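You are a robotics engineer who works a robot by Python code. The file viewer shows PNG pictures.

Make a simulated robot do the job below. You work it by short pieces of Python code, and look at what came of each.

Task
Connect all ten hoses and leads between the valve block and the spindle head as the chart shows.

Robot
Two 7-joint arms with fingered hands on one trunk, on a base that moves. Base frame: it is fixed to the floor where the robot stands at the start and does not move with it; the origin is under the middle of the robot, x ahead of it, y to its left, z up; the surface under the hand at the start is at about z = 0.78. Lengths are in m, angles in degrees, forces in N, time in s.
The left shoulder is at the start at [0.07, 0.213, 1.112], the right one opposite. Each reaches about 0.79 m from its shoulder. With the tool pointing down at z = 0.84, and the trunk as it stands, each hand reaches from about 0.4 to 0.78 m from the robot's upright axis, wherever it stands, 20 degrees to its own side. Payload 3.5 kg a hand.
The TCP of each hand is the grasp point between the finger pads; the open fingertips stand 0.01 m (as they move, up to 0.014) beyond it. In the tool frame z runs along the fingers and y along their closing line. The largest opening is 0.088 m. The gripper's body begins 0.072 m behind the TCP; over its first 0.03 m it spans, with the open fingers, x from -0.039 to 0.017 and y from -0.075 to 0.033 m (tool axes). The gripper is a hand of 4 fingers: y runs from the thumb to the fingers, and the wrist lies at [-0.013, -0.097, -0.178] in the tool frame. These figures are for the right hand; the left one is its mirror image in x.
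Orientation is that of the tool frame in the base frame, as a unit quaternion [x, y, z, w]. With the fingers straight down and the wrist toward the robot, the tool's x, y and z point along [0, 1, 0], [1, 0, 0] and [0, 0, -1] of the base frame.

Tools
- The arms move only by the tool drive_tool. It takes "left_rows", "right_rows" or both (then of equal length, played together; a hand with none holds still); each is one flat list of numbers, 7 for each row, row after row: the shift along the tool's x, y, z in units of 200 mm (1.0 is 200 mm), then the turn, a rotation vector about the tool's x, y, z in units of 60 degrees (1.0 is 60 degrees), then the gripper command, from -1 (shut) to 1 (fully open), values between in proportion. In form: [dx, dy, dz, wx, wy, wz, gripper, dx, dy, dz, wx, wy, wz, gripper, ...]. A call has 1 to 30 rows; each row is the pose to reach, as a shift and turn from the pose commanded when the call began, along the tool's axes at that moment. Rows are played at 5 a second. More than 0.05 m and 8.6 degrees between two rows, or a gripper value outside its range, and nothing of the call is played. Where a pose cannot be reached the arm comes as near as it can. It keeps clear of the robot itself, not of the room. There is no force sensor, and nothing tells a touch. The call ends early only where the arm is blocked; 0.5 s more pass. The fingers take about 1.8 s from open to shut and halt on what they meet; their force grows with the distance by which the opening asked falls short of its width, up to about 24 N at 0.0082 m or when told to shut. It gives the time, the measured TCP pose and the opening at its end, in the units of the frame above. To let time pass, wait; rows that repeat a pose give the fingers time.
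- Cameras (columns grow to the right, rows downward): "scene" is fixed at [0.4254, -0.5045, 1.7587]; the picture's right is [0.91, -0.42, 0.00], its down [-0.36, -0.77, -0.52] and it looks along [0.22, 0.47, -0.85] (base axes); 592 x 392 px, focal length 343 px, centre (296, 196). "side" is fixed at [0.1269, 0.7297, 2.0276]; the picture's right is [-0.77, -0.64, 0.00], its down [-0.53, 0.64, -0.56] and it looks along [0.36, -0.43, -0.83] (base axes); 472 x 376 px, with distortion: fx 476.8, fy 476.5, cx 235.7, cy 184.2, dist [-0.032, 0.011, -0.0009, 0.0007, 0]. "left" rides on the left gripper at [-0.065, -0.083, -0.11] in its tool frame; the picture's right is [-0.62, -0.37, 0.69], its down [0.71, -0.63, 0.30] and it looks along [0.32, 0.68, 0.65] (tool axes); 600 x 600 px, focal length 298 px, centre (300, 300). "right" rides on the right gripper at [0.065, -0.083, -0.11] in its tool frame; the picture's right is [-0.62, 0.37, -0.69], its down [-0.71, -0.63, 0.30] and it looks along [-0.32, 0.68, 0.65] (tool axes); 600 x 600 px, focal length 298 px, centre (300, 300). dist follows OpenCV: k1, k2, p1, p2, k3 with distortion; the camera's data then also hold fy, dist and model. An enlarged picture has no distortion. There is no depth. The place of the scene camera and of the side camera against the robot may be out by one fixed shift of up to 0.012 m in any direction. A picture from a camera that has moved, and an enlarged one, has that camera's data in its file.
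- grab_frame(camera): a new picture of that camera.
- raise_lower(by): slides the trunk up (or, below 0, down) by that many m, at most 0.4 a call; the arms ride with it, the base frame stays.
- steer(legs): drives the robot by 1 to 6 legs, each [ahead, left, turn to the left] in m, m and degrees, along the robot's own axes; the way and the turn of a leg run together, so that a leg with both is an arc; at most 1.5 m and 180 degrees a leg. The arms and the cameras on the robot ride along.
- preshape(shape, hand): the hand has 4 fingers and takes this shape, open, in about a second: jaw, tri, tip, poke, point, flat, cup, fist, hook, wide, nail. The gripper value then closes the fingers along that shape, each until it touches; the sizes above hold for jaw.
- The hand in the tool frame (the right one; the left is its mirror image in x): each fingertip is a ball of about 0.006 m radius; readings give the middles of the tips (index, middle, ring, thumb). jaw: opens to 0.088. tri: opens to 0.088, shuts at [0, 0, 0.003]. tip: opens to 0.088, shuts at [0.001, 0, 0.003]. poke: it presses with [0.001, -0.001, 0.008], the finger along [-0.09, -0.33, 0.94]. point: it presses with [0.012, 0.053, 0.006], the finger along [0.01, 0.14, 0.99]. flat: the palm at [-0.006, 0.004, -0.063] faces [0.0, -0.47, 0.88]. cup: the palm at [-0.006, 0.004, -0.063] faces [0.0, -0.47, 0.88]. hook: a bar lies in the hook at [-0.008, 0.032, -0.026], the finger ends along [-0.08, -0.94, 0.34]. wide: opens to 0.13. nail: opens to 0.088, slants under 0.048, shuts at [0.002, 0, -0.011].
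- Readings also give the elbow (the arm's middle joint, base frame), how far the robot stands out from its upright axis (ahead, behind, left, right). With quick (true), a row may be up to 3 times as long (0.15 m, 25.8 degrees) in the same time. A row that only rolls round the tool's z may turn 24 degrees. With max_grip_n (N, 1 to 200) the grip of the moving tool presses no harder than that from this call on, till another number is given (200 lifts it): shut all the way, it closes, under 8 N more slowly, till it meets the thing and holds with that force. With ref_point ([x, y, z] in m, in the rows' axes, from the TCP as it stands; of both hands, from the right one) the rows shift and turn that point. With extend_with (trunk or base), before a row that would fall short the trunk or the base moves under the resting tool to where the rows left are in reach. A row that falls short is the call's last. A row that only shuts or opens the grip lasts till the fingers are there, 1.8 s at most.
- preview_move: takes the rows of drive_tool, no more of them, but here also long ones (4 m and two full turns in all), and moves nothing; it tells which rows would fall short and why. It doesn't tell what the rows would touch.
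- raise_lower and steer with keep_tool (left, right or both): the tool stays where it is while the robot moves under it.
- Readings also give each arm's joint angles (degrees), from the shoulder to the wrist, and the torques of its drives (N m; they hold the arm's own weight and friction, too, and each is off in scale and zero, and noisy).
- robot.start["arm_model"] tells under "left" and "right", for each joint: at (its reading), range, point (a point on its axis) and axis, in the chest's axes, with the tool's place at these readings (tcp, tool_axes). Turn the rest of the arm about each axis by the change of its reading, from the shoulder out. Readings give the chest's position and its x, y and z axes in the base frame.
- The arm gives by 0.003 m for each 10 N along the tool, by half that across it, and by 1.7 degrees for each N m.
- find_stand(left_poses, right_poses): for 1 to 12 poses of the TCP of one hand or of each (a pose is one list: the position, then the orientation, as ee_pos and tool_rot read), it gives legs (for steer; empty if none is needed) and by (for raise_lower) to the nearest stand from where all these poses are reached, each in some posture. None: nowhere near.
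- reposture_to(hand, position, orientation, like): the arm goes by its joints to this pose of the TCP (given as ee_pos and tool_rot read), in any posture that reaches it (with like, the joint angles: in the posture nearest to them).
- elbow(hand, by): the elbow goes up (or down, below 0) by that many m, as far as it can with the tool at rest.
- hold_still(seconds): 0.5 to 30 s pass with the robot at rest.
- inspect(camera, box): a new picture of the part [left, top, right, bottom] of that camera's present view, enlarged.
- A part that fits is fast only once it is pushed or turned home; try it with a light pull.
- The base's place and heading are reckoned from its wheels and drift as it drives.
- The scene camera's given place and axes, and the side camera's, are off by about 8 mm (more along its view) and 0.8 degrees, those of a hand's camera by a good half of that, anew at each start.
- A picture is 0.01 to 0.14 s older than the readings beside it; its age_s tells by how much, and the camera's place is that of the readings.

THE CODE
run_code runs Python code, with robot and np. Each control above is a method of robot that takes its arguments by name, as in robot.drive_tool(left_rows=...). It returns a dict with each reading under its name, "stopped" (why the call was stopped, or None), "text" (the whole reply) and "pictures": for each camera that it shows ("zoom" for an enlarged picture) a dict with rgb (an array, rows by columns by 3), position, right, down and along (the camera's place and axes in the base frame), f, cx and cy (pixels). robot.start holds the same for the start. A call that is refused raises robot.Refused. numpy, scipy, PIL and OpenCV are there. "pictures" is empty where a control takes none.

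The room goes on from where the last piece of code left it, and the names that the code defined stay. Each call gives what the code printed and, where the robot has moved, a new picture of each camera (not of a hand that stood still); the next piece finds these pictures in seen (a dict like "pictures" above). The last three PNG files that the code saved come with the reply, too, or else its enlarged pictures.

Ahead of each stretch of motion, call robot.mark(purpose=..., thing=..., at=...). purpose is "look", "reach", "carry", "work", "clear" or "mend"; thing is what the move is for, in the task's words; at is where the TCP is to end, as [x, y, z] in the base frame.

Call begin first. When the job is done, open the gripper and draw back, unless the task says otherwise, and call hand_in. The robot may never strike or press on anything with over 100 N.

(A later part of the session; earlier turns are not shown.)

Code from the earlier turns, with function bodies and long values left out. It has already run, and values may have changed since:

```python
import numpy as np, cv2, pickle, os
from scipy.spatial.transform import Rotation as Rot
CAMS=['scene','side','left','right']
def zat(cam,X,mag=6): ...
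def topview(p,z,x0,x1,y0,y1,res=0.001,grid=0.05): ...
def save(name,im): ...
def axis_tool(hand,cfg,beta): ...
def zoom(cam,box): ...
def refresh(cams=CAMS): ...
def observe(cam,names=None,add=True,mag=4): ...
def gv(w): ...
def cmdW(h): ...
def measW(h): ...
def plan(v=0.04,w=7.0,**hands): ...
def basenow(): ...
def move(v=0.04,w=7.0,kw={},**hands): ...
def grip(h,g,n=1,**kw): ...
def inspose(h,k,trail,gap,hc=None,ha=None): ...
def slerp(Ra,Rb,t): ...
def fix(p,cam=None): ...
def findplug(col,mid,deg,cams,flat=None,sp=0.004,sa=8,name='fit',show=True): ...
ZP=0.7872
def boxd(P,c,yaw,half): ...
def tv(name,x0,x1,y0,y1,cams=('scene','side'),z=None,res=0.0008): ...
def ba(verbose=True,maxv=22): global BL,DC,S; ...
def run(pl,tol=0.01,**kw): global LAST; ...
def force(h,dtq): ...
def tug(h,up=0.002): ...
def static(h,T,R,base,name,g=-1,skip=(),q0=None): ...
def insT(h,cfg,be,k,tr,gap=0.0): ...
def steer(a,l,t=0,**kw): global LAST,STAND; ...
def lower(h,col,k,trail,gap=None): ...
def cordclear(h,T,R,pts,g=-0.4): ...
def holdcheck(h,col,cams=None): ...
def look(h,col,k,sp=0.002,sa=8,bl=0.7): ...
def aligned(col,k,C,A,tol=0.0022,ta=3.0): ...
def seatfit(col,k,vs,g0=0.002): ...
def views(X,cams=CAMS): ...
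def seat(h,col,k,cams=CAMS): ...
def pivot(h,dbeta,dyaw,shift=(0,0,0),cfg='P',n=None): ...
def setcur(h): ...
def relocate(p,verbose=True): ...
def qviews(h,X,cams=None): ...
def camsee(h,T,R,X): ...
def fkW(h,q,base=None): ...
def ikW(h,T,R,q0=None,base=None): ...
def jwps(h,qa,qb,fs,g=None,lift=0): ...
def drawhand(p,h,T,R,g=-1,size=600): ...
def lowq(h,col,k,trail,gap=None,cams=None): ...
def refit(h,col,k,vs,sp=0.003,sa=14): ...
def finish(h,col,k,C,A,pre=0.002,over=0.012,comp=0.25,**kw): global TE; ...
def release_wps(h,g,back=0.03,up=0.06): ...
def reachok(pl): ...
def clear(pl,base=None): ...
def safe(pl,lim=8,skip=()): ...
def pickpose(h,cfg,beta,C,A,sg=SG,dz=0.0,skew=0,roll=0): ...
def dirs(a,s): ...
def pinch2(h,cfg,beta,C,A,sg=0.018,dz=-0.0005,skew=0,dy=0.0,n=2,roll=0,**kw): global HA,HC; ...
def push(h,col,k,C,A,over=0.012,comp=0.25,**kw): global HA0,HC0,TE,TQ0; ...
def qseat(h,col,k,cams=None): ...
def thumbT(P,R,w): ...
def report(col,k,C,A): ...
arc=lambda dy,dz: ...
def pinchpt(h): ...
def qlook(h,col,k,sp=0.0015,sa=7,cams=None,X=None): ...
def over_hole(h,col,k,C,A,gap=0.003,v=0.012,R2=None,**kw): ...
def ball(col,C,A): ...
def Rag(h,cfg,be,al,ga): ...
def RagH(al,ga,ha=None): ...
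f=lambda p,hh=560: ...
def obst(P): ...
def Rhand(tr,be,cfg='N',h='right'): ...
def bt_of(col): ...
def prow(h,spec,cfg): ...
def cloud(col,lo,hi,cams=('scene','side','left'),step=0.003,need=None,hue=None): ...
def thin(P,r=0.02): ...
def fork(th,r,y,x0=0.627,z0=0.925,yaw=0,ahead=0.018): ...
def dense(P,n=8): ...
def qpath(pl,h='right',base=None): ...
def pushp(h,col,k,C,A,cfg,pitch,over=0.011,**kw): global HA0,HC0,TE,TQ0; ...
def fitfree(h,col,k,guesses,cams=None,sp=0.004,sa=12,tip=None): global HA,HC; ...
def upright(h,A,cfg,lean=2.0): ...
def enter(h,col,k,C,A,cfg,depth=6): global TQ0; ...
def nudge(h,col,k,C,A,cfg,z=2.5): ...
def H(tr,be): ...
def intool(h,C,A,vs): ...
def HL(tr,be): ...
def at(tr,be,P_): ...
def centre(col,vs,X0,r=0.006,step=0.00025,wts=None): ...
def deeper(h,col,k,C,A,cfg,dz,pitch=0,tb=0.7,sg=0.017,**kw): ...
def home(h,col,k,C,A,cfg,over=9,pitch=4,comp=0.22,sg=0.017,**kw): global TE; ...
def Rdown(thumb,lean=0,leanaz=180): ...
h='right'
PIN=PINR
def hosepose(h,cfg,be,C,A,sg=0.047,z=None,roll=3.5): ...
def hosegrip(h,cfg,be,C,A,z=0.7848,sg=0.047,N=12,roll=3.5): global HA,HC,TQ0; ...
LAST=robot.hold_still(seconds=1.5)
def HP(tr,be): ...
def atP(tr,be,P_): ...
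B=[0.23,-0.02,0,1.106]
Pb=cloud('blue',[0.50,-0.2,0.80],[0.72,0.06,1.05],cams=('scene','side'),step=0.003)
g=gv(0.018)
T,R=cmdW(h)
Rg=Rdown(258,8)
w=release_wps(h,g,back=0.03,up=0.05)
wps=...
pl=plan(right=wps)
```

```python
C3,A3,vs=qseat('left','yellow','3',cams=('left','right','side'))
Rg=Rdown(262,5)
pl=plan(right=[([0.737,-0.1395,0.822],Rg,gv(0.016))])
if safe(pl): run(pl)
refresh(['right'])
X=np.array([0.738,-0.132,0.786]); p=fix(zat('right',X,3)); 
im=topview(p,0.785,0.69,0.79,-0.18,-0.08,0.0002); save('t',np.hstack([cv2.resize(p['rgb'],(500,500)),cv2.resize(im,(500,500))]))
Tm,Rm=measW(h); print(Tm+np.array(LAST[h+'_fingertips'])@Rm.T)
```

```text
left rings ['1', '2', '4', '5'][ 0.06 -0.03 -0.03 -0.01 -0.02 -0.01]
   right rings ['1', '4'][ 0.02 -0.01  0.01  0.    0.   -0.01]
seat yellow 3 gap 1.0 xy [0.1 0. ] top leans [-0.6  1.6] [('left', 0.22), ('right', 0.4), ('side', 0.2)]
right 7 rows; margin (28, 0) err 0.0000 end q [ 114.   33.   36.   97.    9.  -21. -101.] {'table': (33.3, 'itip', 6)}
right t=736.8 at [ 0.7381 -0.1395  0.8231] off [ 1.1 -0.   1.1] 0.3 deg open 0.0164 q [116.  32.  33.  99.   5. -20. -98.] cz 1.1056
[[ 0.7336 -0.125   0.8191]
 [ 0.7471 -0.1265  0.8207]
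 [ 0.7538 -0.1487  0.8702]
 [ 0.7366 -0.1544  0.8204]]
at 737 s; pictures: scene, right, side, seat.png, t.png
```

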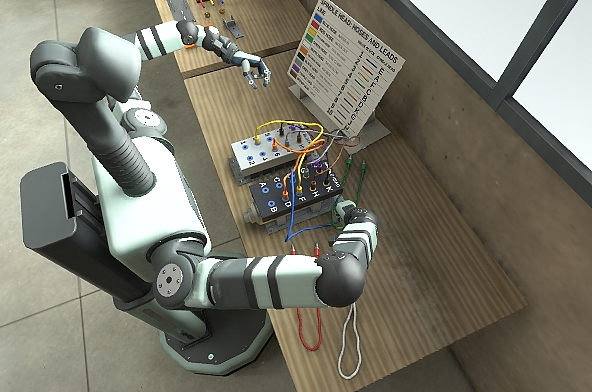

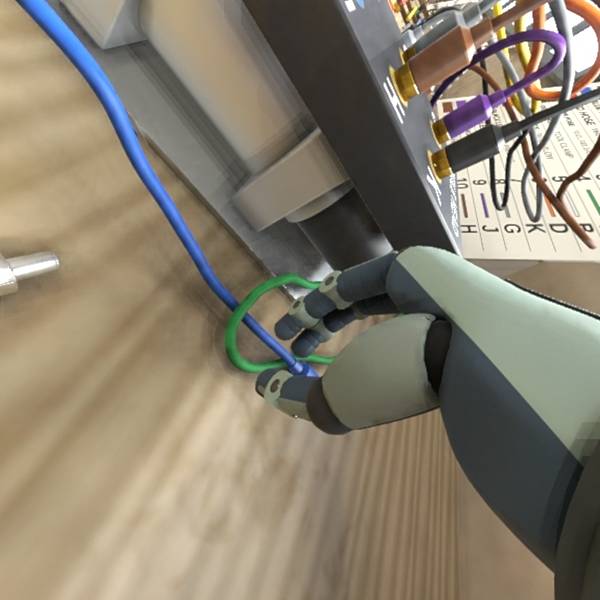

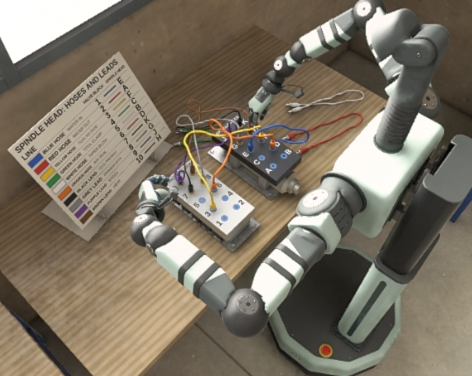

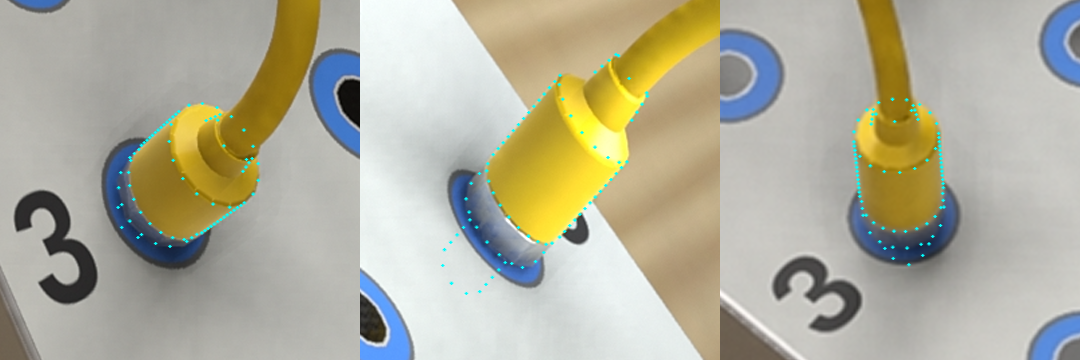

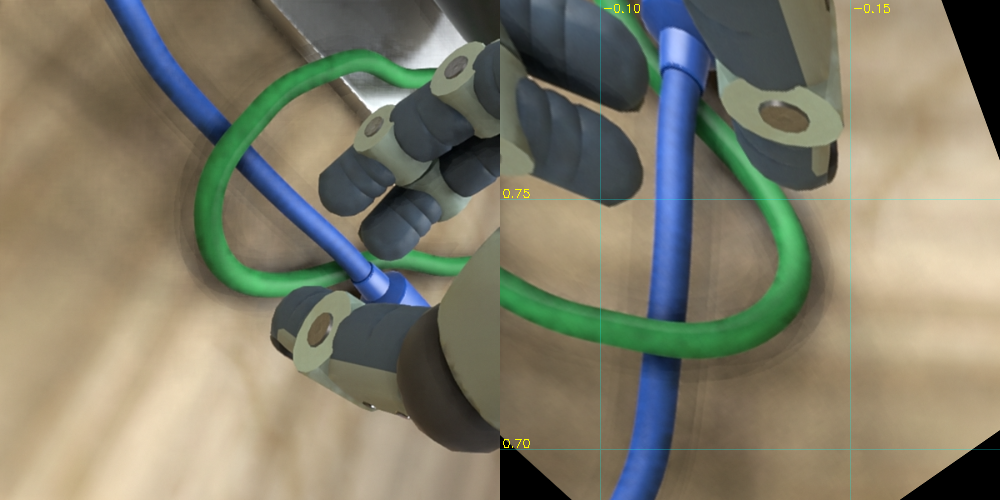

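```python
T,R=cmdW(h)
ok=move(v=0.012,right=[([0.7385,-0.1395,0.7925],R)])
if ok:
    grip(h,-1,2,max_grip_n=12); print(np.round(np.array(LAST[h+'_fingertips'])[[0,1,3]]*1000,1).tolist())
    R2=Rdown(250,15)
    pl=plan(v=0.025,right=[([0.755,-0.15,0.825],R),([0.83,-0.175,0.85],slerp(R,R2,0.6)),([0.89,-0.21,0.85],R2)])
    if safe(pl):
        robot.mark(purpose='carry',thing='green hose, lifted off the blue plug',at=[0.89,-0.21,0.85]); run(pl)
```

```text
right t=737.9 at [ 0.7393 -0.1386  0.7938] off [0.7 0.9 1.3] 0.4 deg open 0.0164 q [ 112.   30.   32.   96.    3.  -19. -100.] cz 1.1065
right t=739.9 at [ 0.7397 -0.1405  0.7938] off [ 1.2 -0.9  1.3] 0.4 deg open 0.0 q [ 112.   30.   32.   96.    3.  -19. -100.] cz 1.1064
[[7.3, -2.7, 1.4], [-7.1, -0.7, 2.9], [0.2, -0.9, 1.6]]
right 9 rows; margin (49, 0) err 0.0000 end q [105.  28.  37.  63.   0. -32. -97.] {'table': (12.0, 'itip', 0)}
right t=742.6 at [ 0.8916 -0.2121  0.8527] off [ 1.6 -2.1  2.7] 0.2 deg open 0.0 q [106.  29.  36.  64.  -0. -32. -96.] cz 1.1064
at 743 s; pictures: scene, right, side
```

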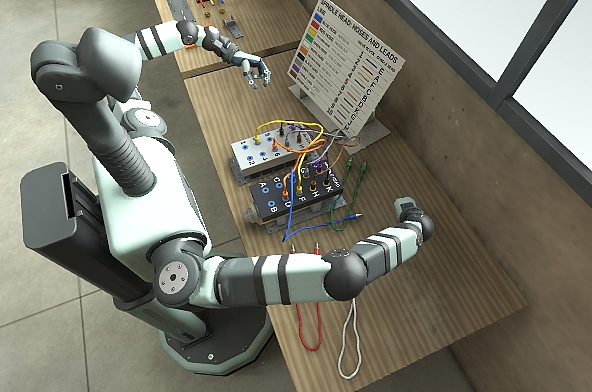

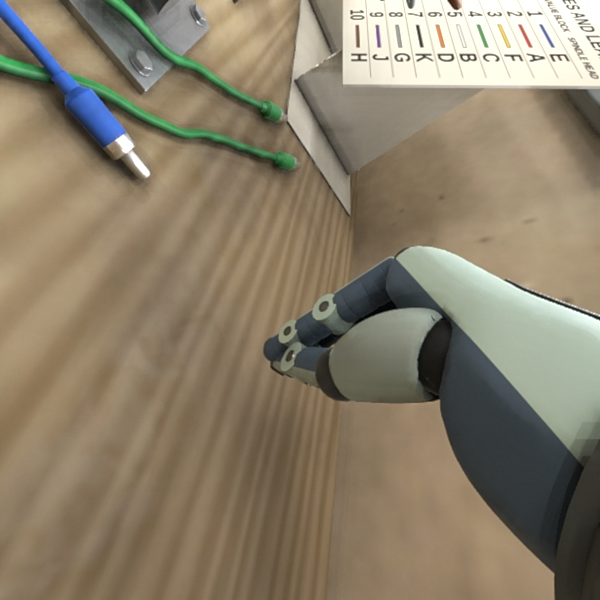

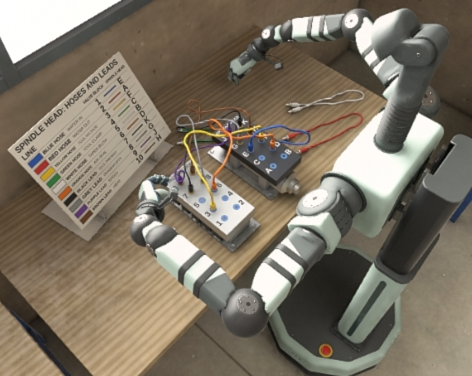

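```python
refresh(CAMS)
tv('tvA',0.66,0.86,-0.20,-0.04,cams=('scene',),res=0.0003)
```

```text
at 746 s; pictures: tvA.png
```

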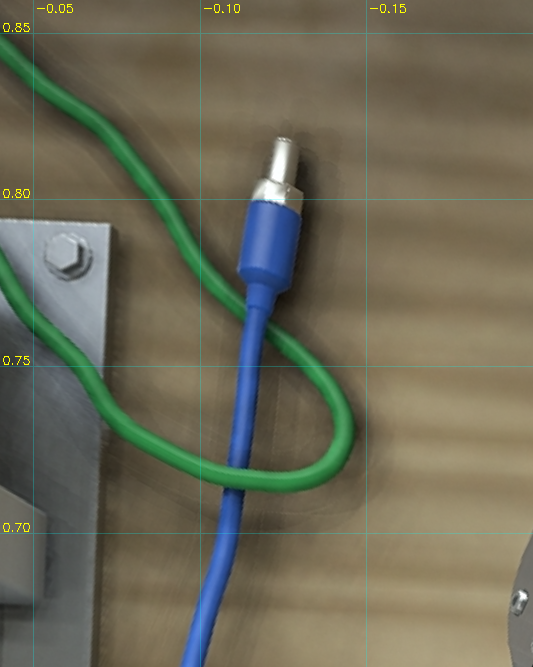

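```python
Rg=Rdown(246,0); M=np.array([0.7255,-0.1395,0.7848]); Tg=M-Rg@PIN
pl=plan(right=[([0.78,-0.17,0.84],slerp(cmdW(h)[1],Rg,0.7),gv(0.016)),(Tg+[0,0,0.022],Rg,gv(0.016))])
if safe(pl):
    robot.mark(purpose='mend',thing='green hose bend',at=[float(x) for x in Tg]); run(pl)
    Tm,Rm=measW(h); d=(Tm-cmdW(h)[0]); d[2]=0
    tq=np.array(LAST[h+'_joint torques'])
    move(v=0.012,right=[(Tg-0.5*d,Rg)]); print(force(h,np.array(LAST[h+'_joint torques'])-tq))
    grip(h,-1,2,max_grip_n=12); print(np.round(np.array(LAST[h+'_fingertips'])[[0,1,3]]*1000,1).tolist())
    refresh(['right']); p=fix(zat('right',M,4)); save('t',p['rgb'])
```

```text
right 6 rows; margin (41, 5) err 0.0000 end q [114.  34.  36. 103.   9. -10. -85.] {'table': (20.9, 'itip', 5)}
right t=747.6 at [ 0.7247 -0.1401  0.8109] off [-0.  -1.   1.1] 0.4 deg open 0.0139 q [115.  34.  35. 104.   8. -10. -85.] cz 1.1056
right t=748.7 at [ 0.7241 -0.1397  0.7903] off [-0.6 -1.1  2.5] 0.4 deg open 0.0143 q [111.  34.  36. 102.   8.  -9. -87.] cz 1.1074
[0.9323 0.4545 2.4263]
right t=749.9 at [ 0.7265 -0.1376  0.7925] off [1.7 1.1 4.7] 0.4 deg open 0.0001 q [111.  34.  36. 102.   8.  -9. -87.] cz 1.1073
[[7.9, 5.1, 4.5], [-7.9, 6.0, 4.5], [0.1, -11.7, 4.0]]
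at 751 s; pictures: scene, right, side, t.png
```

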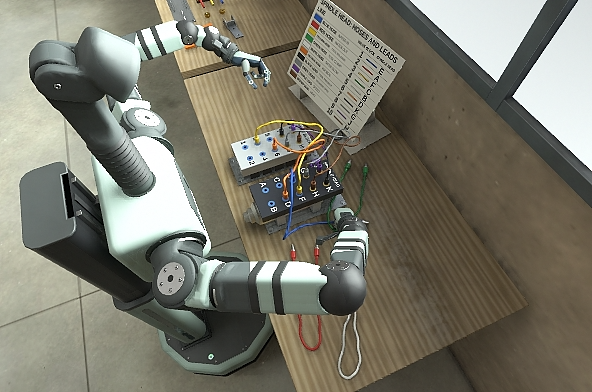

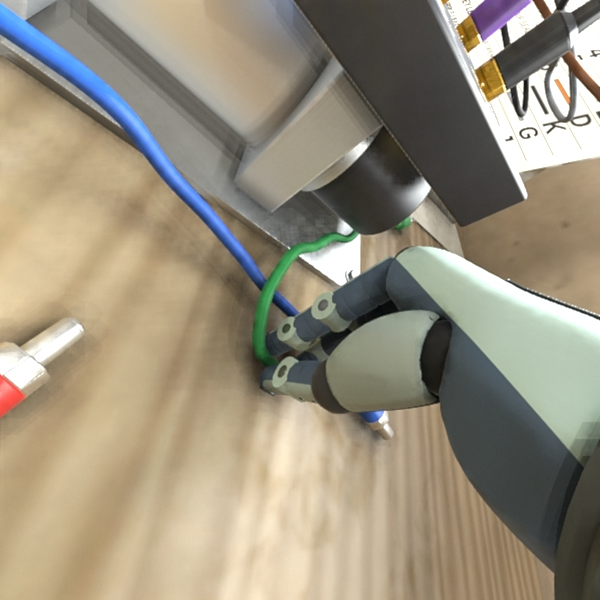

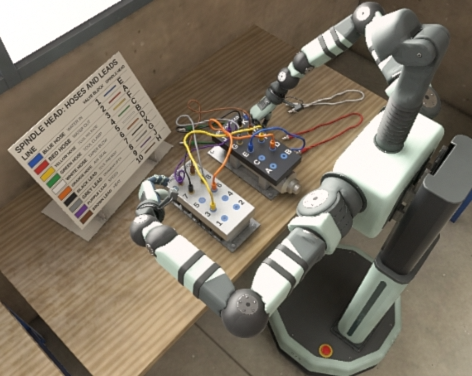

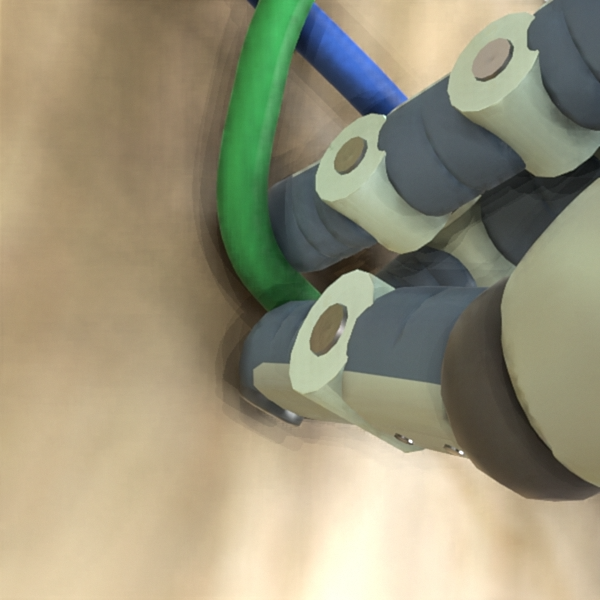

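```python
T,R=cmdW(h); R2=Rdown(246,15)
pl=plan(v=0.025,right=[([0.74,-0.15,0.82],R),([0.82,-0.175,0.85],slerp(R,R2,0.6)),([0.89,-0.21,0.85],R2)])
if safe(pl):
    robot.mark(purpose='carry',thing='green hose, lifted off the blue plug',at=[0.89,-0.21,0.85]); run(pl)
print(np.round(np.array(LAST[h+'_fingertips'])[[0,1,3]]*1000,1).tolist())
```

```text
right 10 rows; margin (43, 0) err 0.0000 end q [105.  30.  38.  65.   2. -28. -95.] {'table': (6.7, 'itip', 0)}
right t=754.1 at [ 0.8915 -0.2092  0.8506] off [1.5 0.8 0.6] 0.3 deg open 0.0001 q [107.  30.  36.  67.  -0. -27. -93.] cz 1.106
[[9.4, 1.1, 2.8], [-11.1, 1.0, 4.0], [-0.9, -9.7, 4.3]]
at 754 s; pictures: scene, right, side
```

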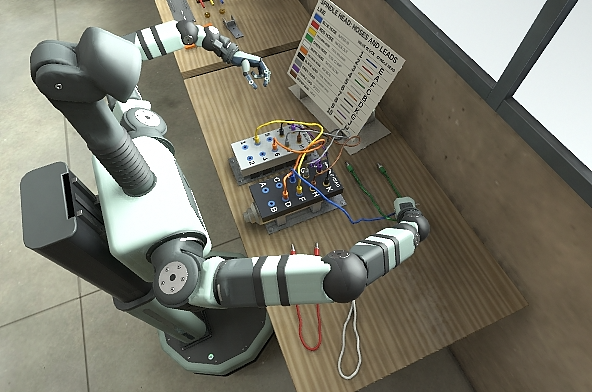

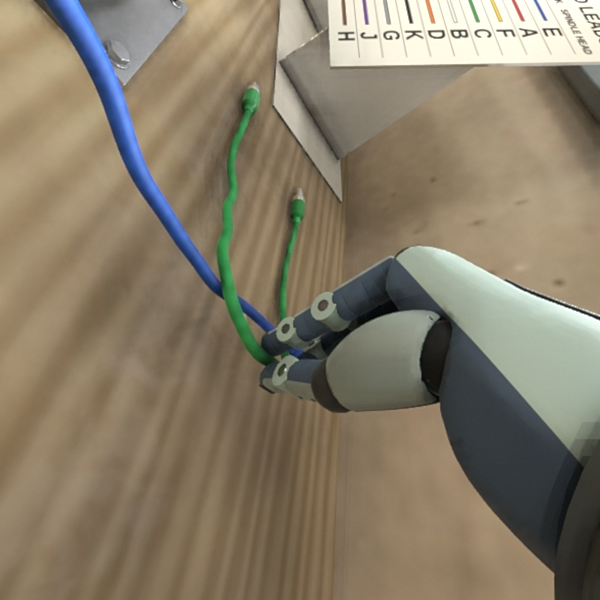

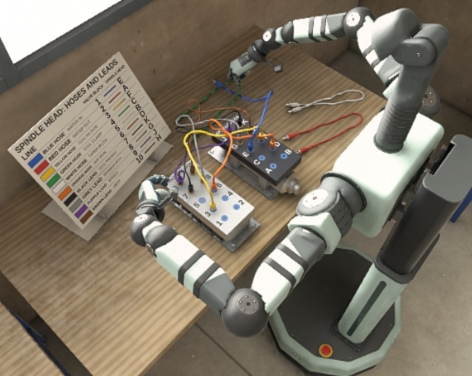

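```python
refresh(CAMS)
save('a',np.hstack([cv2.resize(zoom('side',[180,50,290,150])['rgb'],(660,600)),cv2.resize(zoom('scene',[320,150,440,260])['rgb'],(660,600))]))
save('b',zoom('right',[200,260,360,420])['rgb'])
```

```text
at 754 s; pictures: a.png, b.png
```

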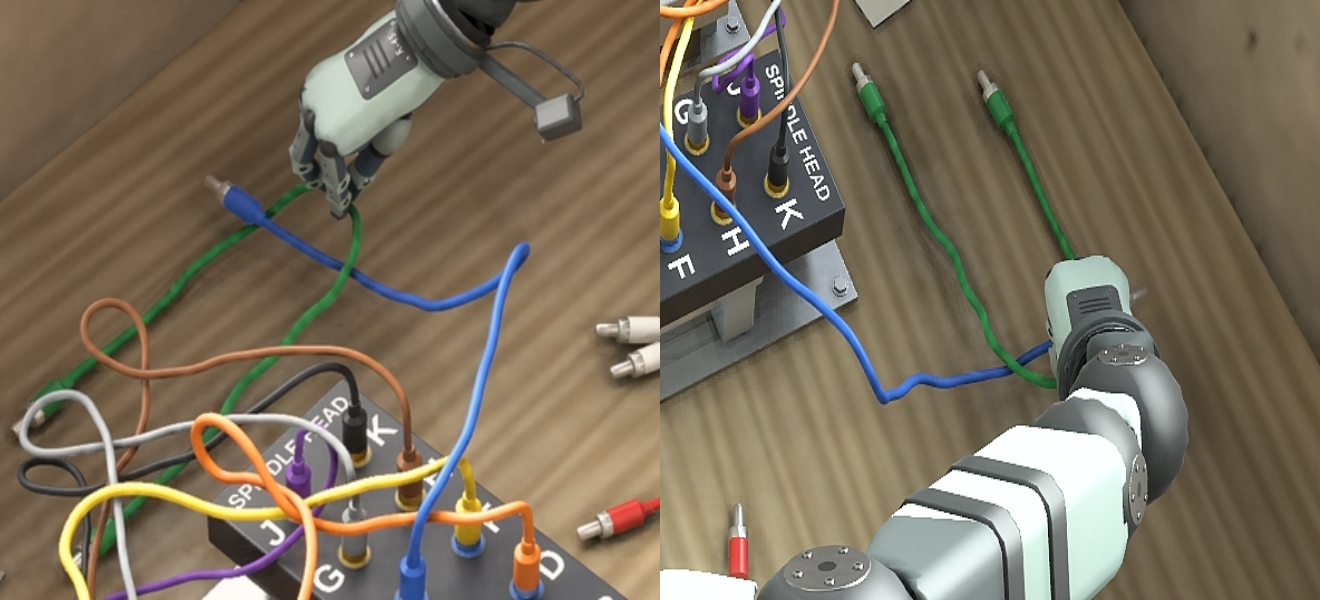

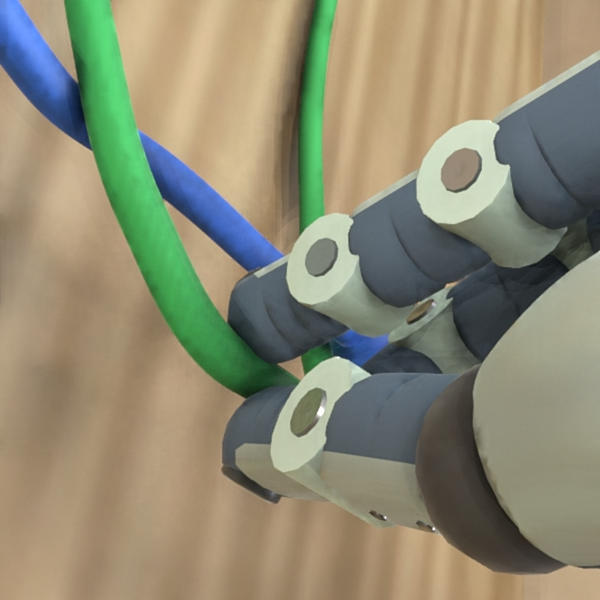

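```python
T,R=cmdW(h)
pl=plan(v=0.02,right=[([0.86,-0.215,0.88],R),([0.83,-0.22,0.94],R),([0.82,-0.22,0.99],R)])
if safe(pl): 
    robot.mark(purpose='carry',thing='green hose, lifted off the blue plug',at=[0.82,-0.22,0.99]); run(pl)
print(np.round(np.array(LAST[h+'_fingertips'])[[0,1,3]]*1000,1).tolist())
refresh(CAMS)
save('a',np.hstack([cv2.resize(zoom('side',[180,40,300,150])['rgb'],(660,600)),cv2.resize(zoom('scene',[320,150,440,260])['rgb'],(660,600))]))
```

```text
right 10 rows; margin (36, 9) err 0.0000 end q [134.  40.  34.  91.  13. -28. -91.] {}
right t=757.6 at [ 0.8196 -0.2193  0.9904] off [-0.4  0.7  0.4] 0.1 deg open 0.0001 q [136.  40.  33.  92.  12. -28. -91.] cz 1.1044
[[9.4, 1.1, 2.8], [-11.1, 1.0, 4.0], [-0.9, -9.7, 4.3]]
at 758 s; pictures: scene, right, side, a.png
```

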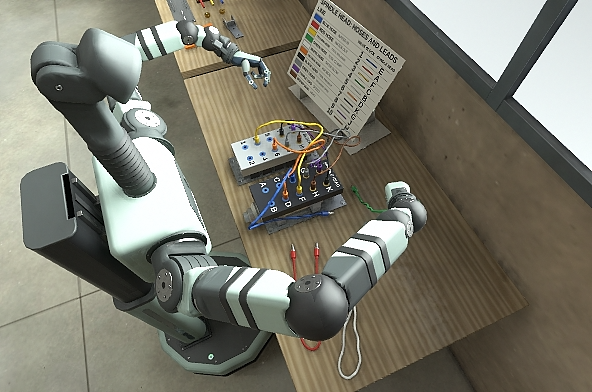

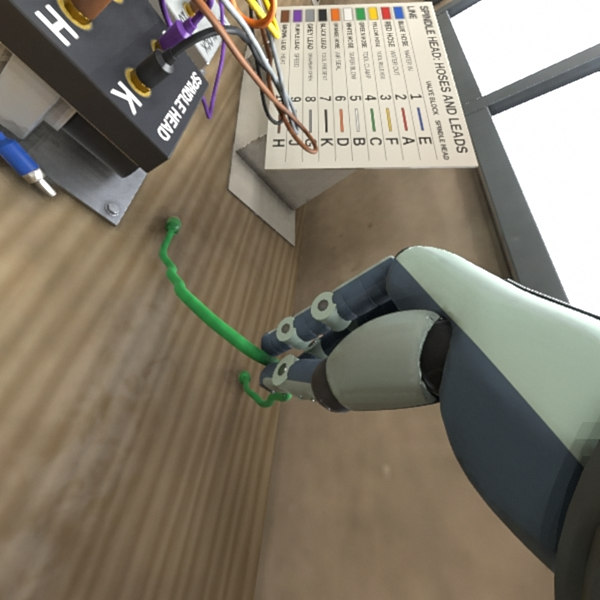

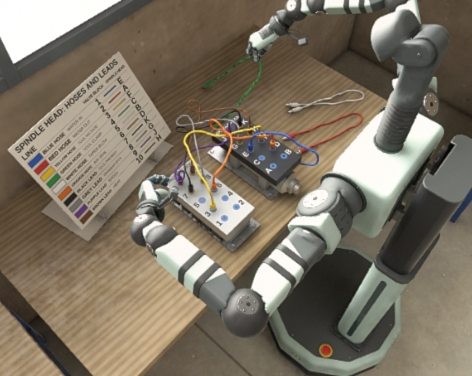

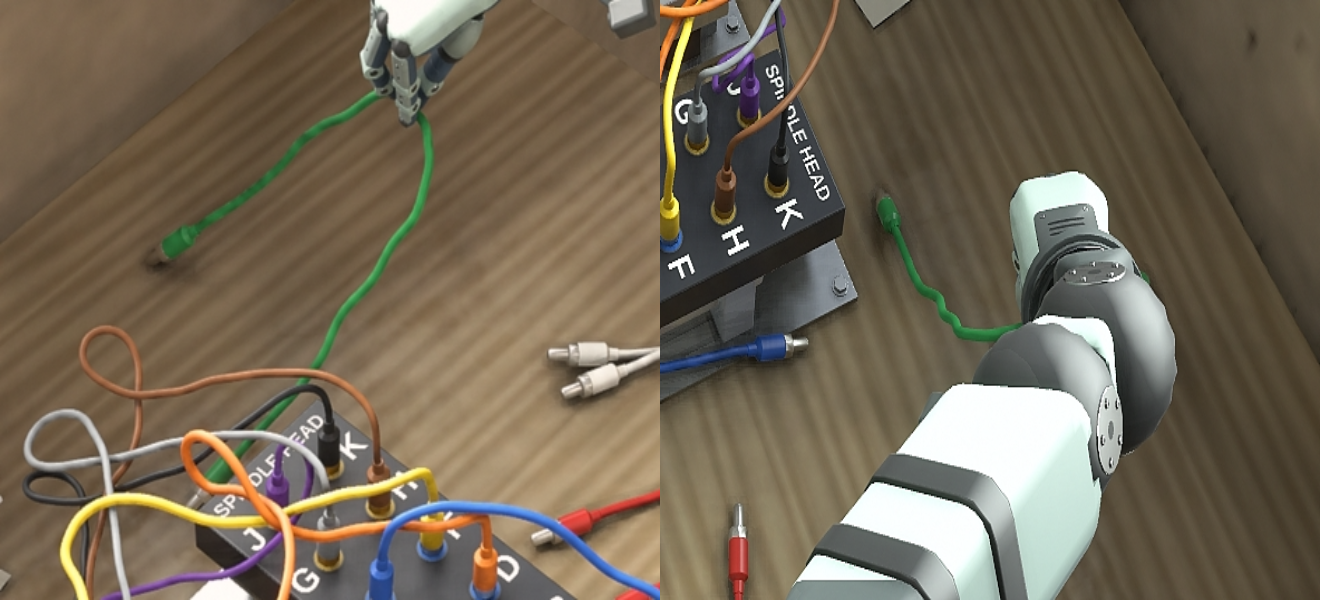

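```python
T,R=cmdW(h); R2=Rdown(235,20)
pl=plan(v=0.03,right=[([0.81,-0.34,0.91],slerp(R,R2,0.5)),([0.80,-0.44,0.825],R2),([0.798,-0.46,0.797],R2,None,0.015)])
if safe(pl): 
    robot.mark(purpose='carry',thing='green hose, laid in the free lane',at=[0.798,-0.46,0.797]); run(pl)
print(np.round(np.array(LAST[h+'_fingertips'])[[0,1,3]]*1000,1).tolist())
refresh(CAMS)
tv('tvA',0.44,1.0,-0.56,0.06,res=0.0008)
```

```text
right 13 rows; margin (36, 0) err 0.0000 end q [ 103.   61.   29.   66.  -13.  -36. -108.] {'table': (7.5, 'ttip', 12)}
right t=761.3 at [ 0.7982 -0.4615  0.7979] off [ 0.2 -1.5  0.9] 0.1 deg open 0.0001 q [ 104.   61.   28.   67.  -14.  -36. -108.] cz 1.1054
[[9.4, 1.1, 2.8], [-11.1, 1.0, 4.0], [-0.9, -9.7, 4.3]]
at 761 s; pictures: scene, right, side, tvA.png
```

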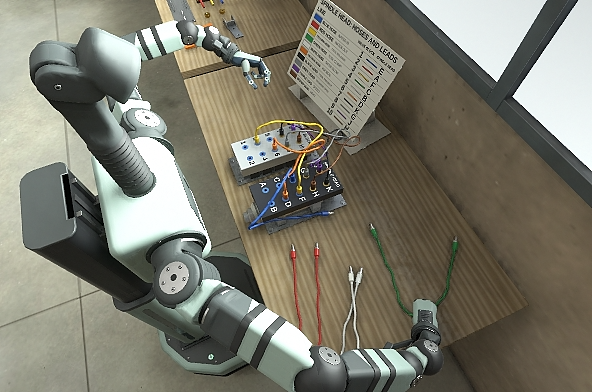

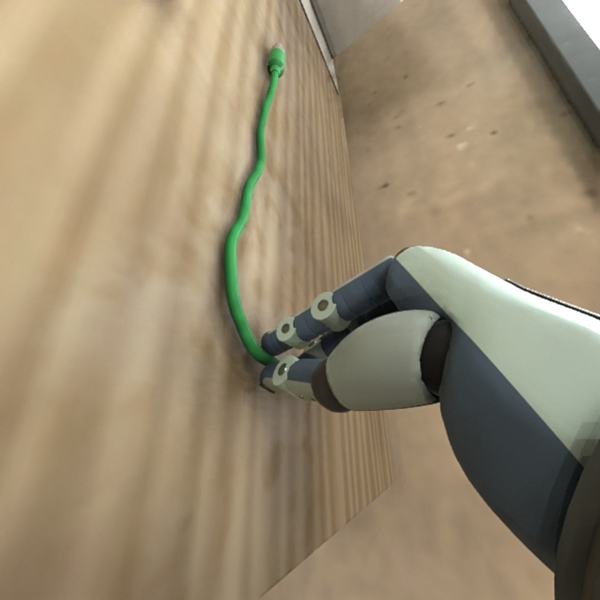

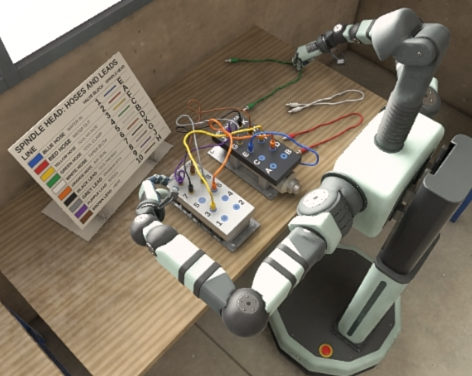

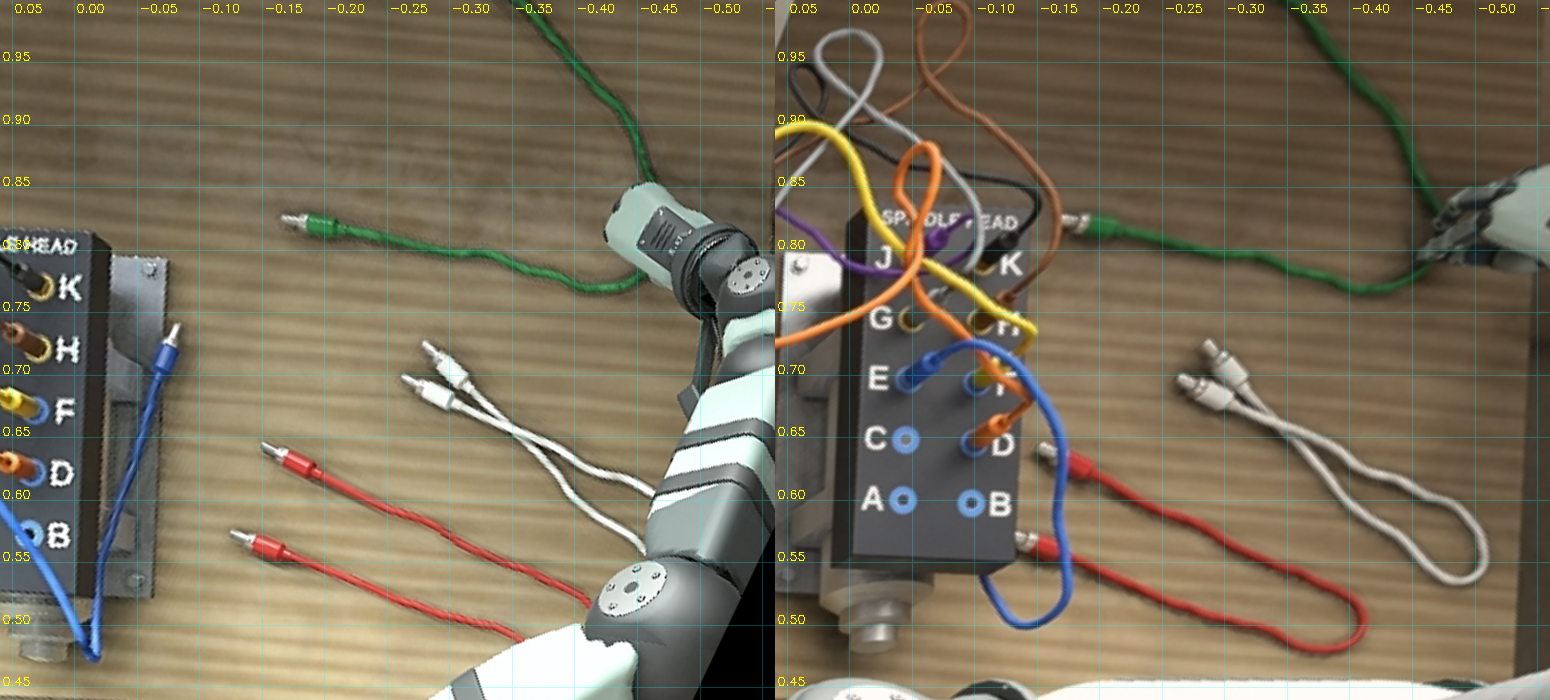

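```python
C,A=findplug('green',[0.82,-0.197],80,('scene','side','right'),flat=ZP)
Tp,Rp=hosepose(h,'P',86,C,A,0.047,0.7848)
static(h,Tp,Rp,basenow(),'pick',g=gv(0.018))
for tr in (150,160,170):
    ha=axis_tool(h,'P',80); hc=PIN+0.046*ha
    static(h,*inspose(h,'C',tr,0.0,hc,ha),[0.03,0.10,0,1.106],'C %d'%tr,q0=np.array([129,-9,30,108,38,50,-65.]))
Po=cloud('orange',[0.56,-0.06,0.90],[0.80,0.22,1.06],cams=('scene','side','left'),step=0.003); print(np.round(thin(Po),3))
```

```text
fit shoulder [ 0.8221 -0.1805  0.7872] dir 80.6 slope 0.0 [('scene', 0.5), ('side', 0.44), ('right', 0.15)]
pick                   [111  27  34  98  29  26 -14] e 0.000 m 46 {}
C 150                  [107  14  57 116  58  79 -83] e 0.000 m 26 {}
C 160                  [ 128   -5   16  121   -6   74 -100] e 0.000 m 18 {'nose': (22, 'cam')}
C 170                  [125 -22  -4 123  34  84 -22] e 0.136 m 0 {'nose': (22, 'cam')}
[[0.648 0.15  0.943]
 [0.652 0.161 0.928]
 [0.653 0.126 0.944]
 [0.655 0.149 0.922]
 [0.656 0.173 0.911]
 [0.661 0.1   0.952]
 [0.661 0.158 0.905]
 [0.689 0.056 0.956]
 [0.707 0.06  0.961]
 [0.721 0.06  0.97 ]
 [0.734 0.057 0.954]
 [0.736 0.06  0.98 ]
 [0.758 0.063 0.951]
 [0.761 0.061 0.977]
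 [0.767 0.065 0.962]]
at 761 s; pictures: fit.png
```

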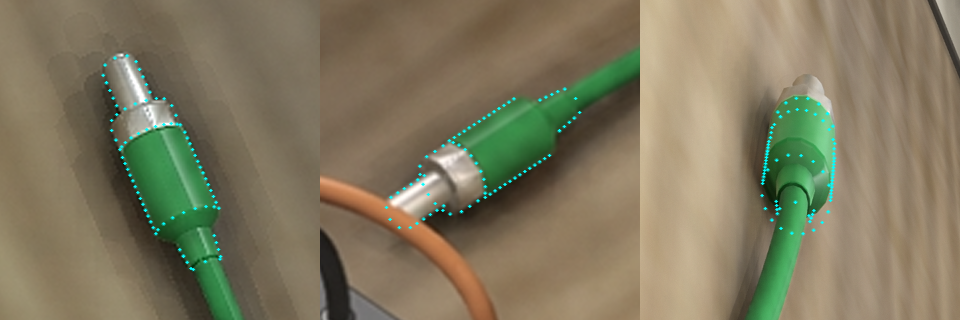

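```python
T,R=cmdW(h); g=gv(0.02)
wps=[(T+[0,0,0.001],R,gv(0.012),0.02),(T+[0,0.005,0.04],R,g),((T+Tp)/2+[0,0,0.06],slerp(R,Rp,0.55),g),(Tp+[0,0,0.028],Rp,g)]
pl=plan(right=wps)
if safe(pl):
    robot.mark(purpose='reach',thing='green hose, near plug',at=[float(x) for x in Tp]); run(pl)
refresh(CAMS)
C,A=findplug('green',C-0.016*A,A,('right','scene','side'),flat=ZP,sp=0.003,sa=5)
print(np.round(np.array(LAST[h+'_fingertips'])[[0,1,3]]*1000,1).tolist())
M=C-0.047*A; M[2]=0.786; p=fix(zat('right',M,4)); print(centre('green',[p],M),M); 
```

```text
right 13 rows; margin (41, 9) err 0.0000 end q [110.  33.  44.  99.  38.  26. -18.] {'table': (7.6, 'ttip', 0)}
right t=765.4 at [ 0.8156 -0.2267  0.8168] off [ 1.3 -0.5  1. ] 0.2 deg open 0.0199 q [110.  34.  45. 100.  38.  26. -19.] cz 1.1089
fit shoulder [ 0.8214 -0.1792  0.7872] dir 79.3 slope 0.0 [('right', 0.7), ('scene', 0.05), ('side', 0.32)]
[[6.2, 16.2, 3.9], [-7.5, 16.2, 2.6], [0.0, -16.0, 1.8]]
(array([ 0.8144, -0.2198,  0.786 ]), np.float64(0.0)) [ 0.8126 -0.2253  0.786 ]
at 765 s; pictures: scene, right, side, fit.png
```

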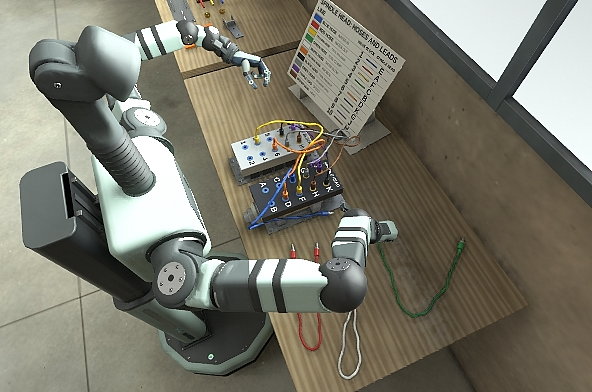

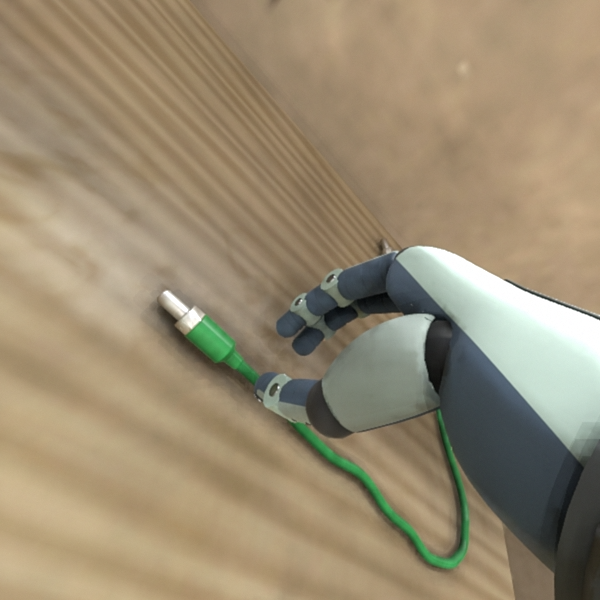

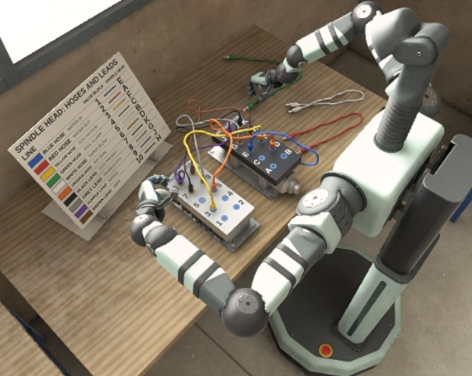

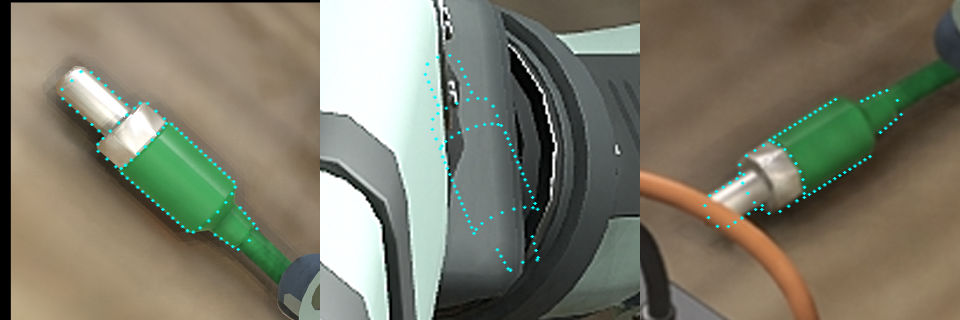

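```python
Tp,Rp=hosegrip(h,'P',86,C,A)
T,R=cmdW(h)
robot.mark(purpose='carry',thing='green hose plug to socket C',at=[0.60,0.03,0.97])
move(v=0.015,right=[(T+[0,0,0.04],R)])
C,A,vs=qlook(h,'green',None,sp=0.002,sa=8,cams=('right','side')); intool(h,C,A,vs)
```

```text
right t=766.5 at [ 0.8133 -0.2247  0.7897] off [0.8 0.1 1.9] 0.4 deg open 0.0202 q [106.  32.  44.  98.  36.  29. -18.] cz 1.1086
force [ 3.3 -0.8  0.1]
right t=768.0 at [ 0.8149 -0.225   0.7921] off [ 2.4 -0.2  4.3] 0.5 deg open 0.0002 q [106.  32.  44.  98.  36.  29. -18.] cz 1.1085
[[7.3, 2.1, 2.8], [-8.1, 3.2, 4.5], [0.3, -11.8, 4.6]]
right t=769.7 at [ 0.8131 -0.2243  0.8281] off [0.6 0.5 0.3] 0.4 deg open 0.0002 q [112.  34.  46. 101.  41.  26. -16.] cz 1.1055
   right rings []
held [ 0.0443 -0.012   0.0138] [ 0.9724 -0.1746  0.1548] beta 81.0 pinch at s=-45.2 off [ 0.3 -0.5 -2.4] [('right', 0.57), ('side', 0.2)]
  tips s [-38.4 -53.6 -43.5] beyond axis [-5.5 -0.9 -2.2] side [-7.2 -7.8  7.3]
  in tool: slid 2.7 s [-38.  -53.2 -43.1] beyond [-6.1 -1.5 -3.8] beta 81 side tilt -10 tips [[8.5, 1.2, 2.7], [-6.9, 4.5, 4.8], [0.4, -12.1, 5.1]]
at 770 s; pictures: scene, right, side, held.png
```

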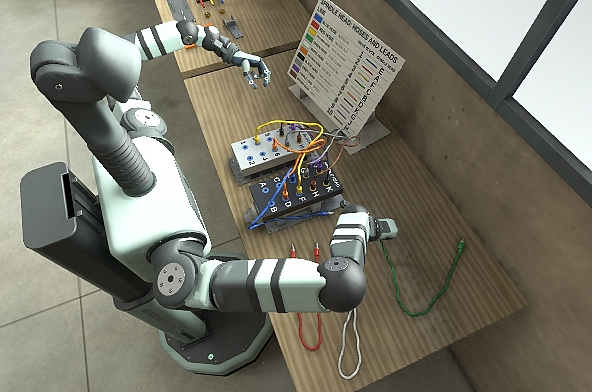

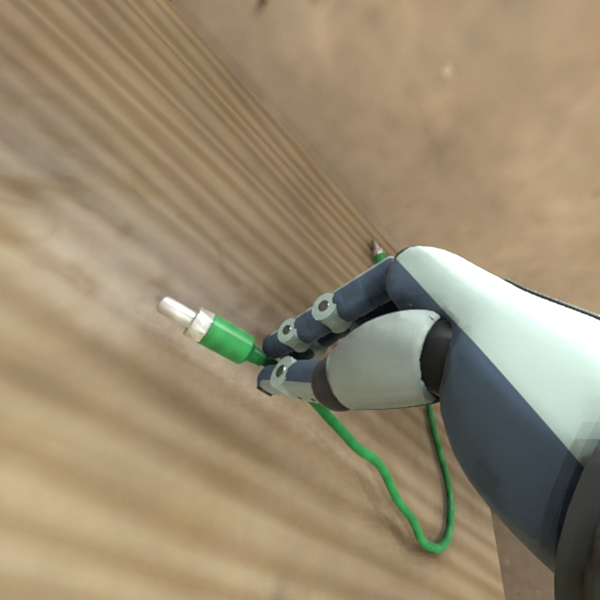

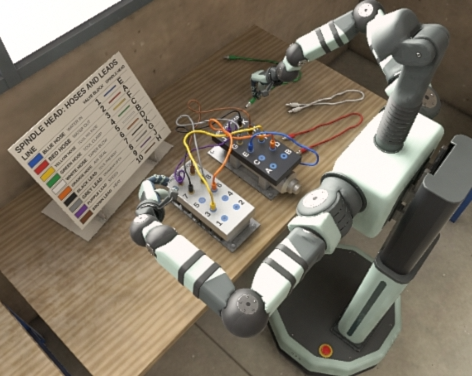

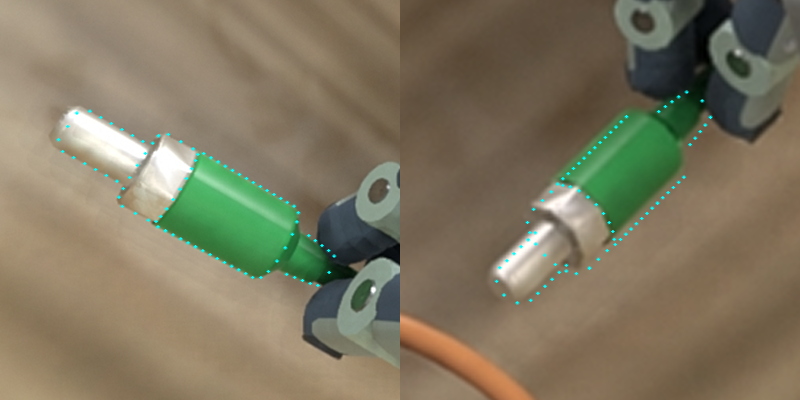

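```python
T,R=cmdW(h); Ti,Ri=inspose(h,'C',150,0.0); Tend=np.array([0.815,-0.085,1.07]); Ry=Rot.from_euler('z',60,degrees=True).as_matrix()@R
wps=[([0.81,-0.19,0.90],slerp(R,Ry,0.55)),([0.81,-0.15,1.0],slerp(Ry,Ri,0.3)),(Tend,Ri)]
pl=plan(v=0.03,w=6,right=wps)
if safe(pl): run(pl)
C,A,vs=qlook(h,'green',None,sp=0.002,sa=8,cams=('right','side','scene')); intool(h,C,A,vs)
```

```text
right 23 rows; margin (16, 22) err 0.0000 end q [132.   3.  52. 116.  68.  62. -52.] {}
right t=774.8 at [ 0.8171 -0.0859  1.0708] off [ 2.1 -0.9  0.8] 0.4 deg open 0.0002 q [136.  -1.  47. 117.  67.  60. -46.] cz 1.1054
   right rings []
held [ 0.0434 -0.0137  0.0132] [ 0.9771 -0.1964  0.0817] beta 85.2 pinch at s=-44.3 off [ 0.5  0.4 -5.1] [('right', 0.42), ('side', 0.06), ('scene', 0.21)]
  tips s [-38.9 -54.4 -43.9] beyond axis [-5.2 -1.8 -2.3] side [-8.  -8.1  6.6]
  in tool: slid 1.1 s [-38.1 -53.7 -43.1] beyond [-6.2 -2.8 -4.5] beta 85 side tilt -12 tips [[8.5, 1.2, 2.7], [-6.9, 4.5, 4.8], [0.4, -12.1, 5.1]]
at 775 s; pictures: scene, right, side, held.png
```

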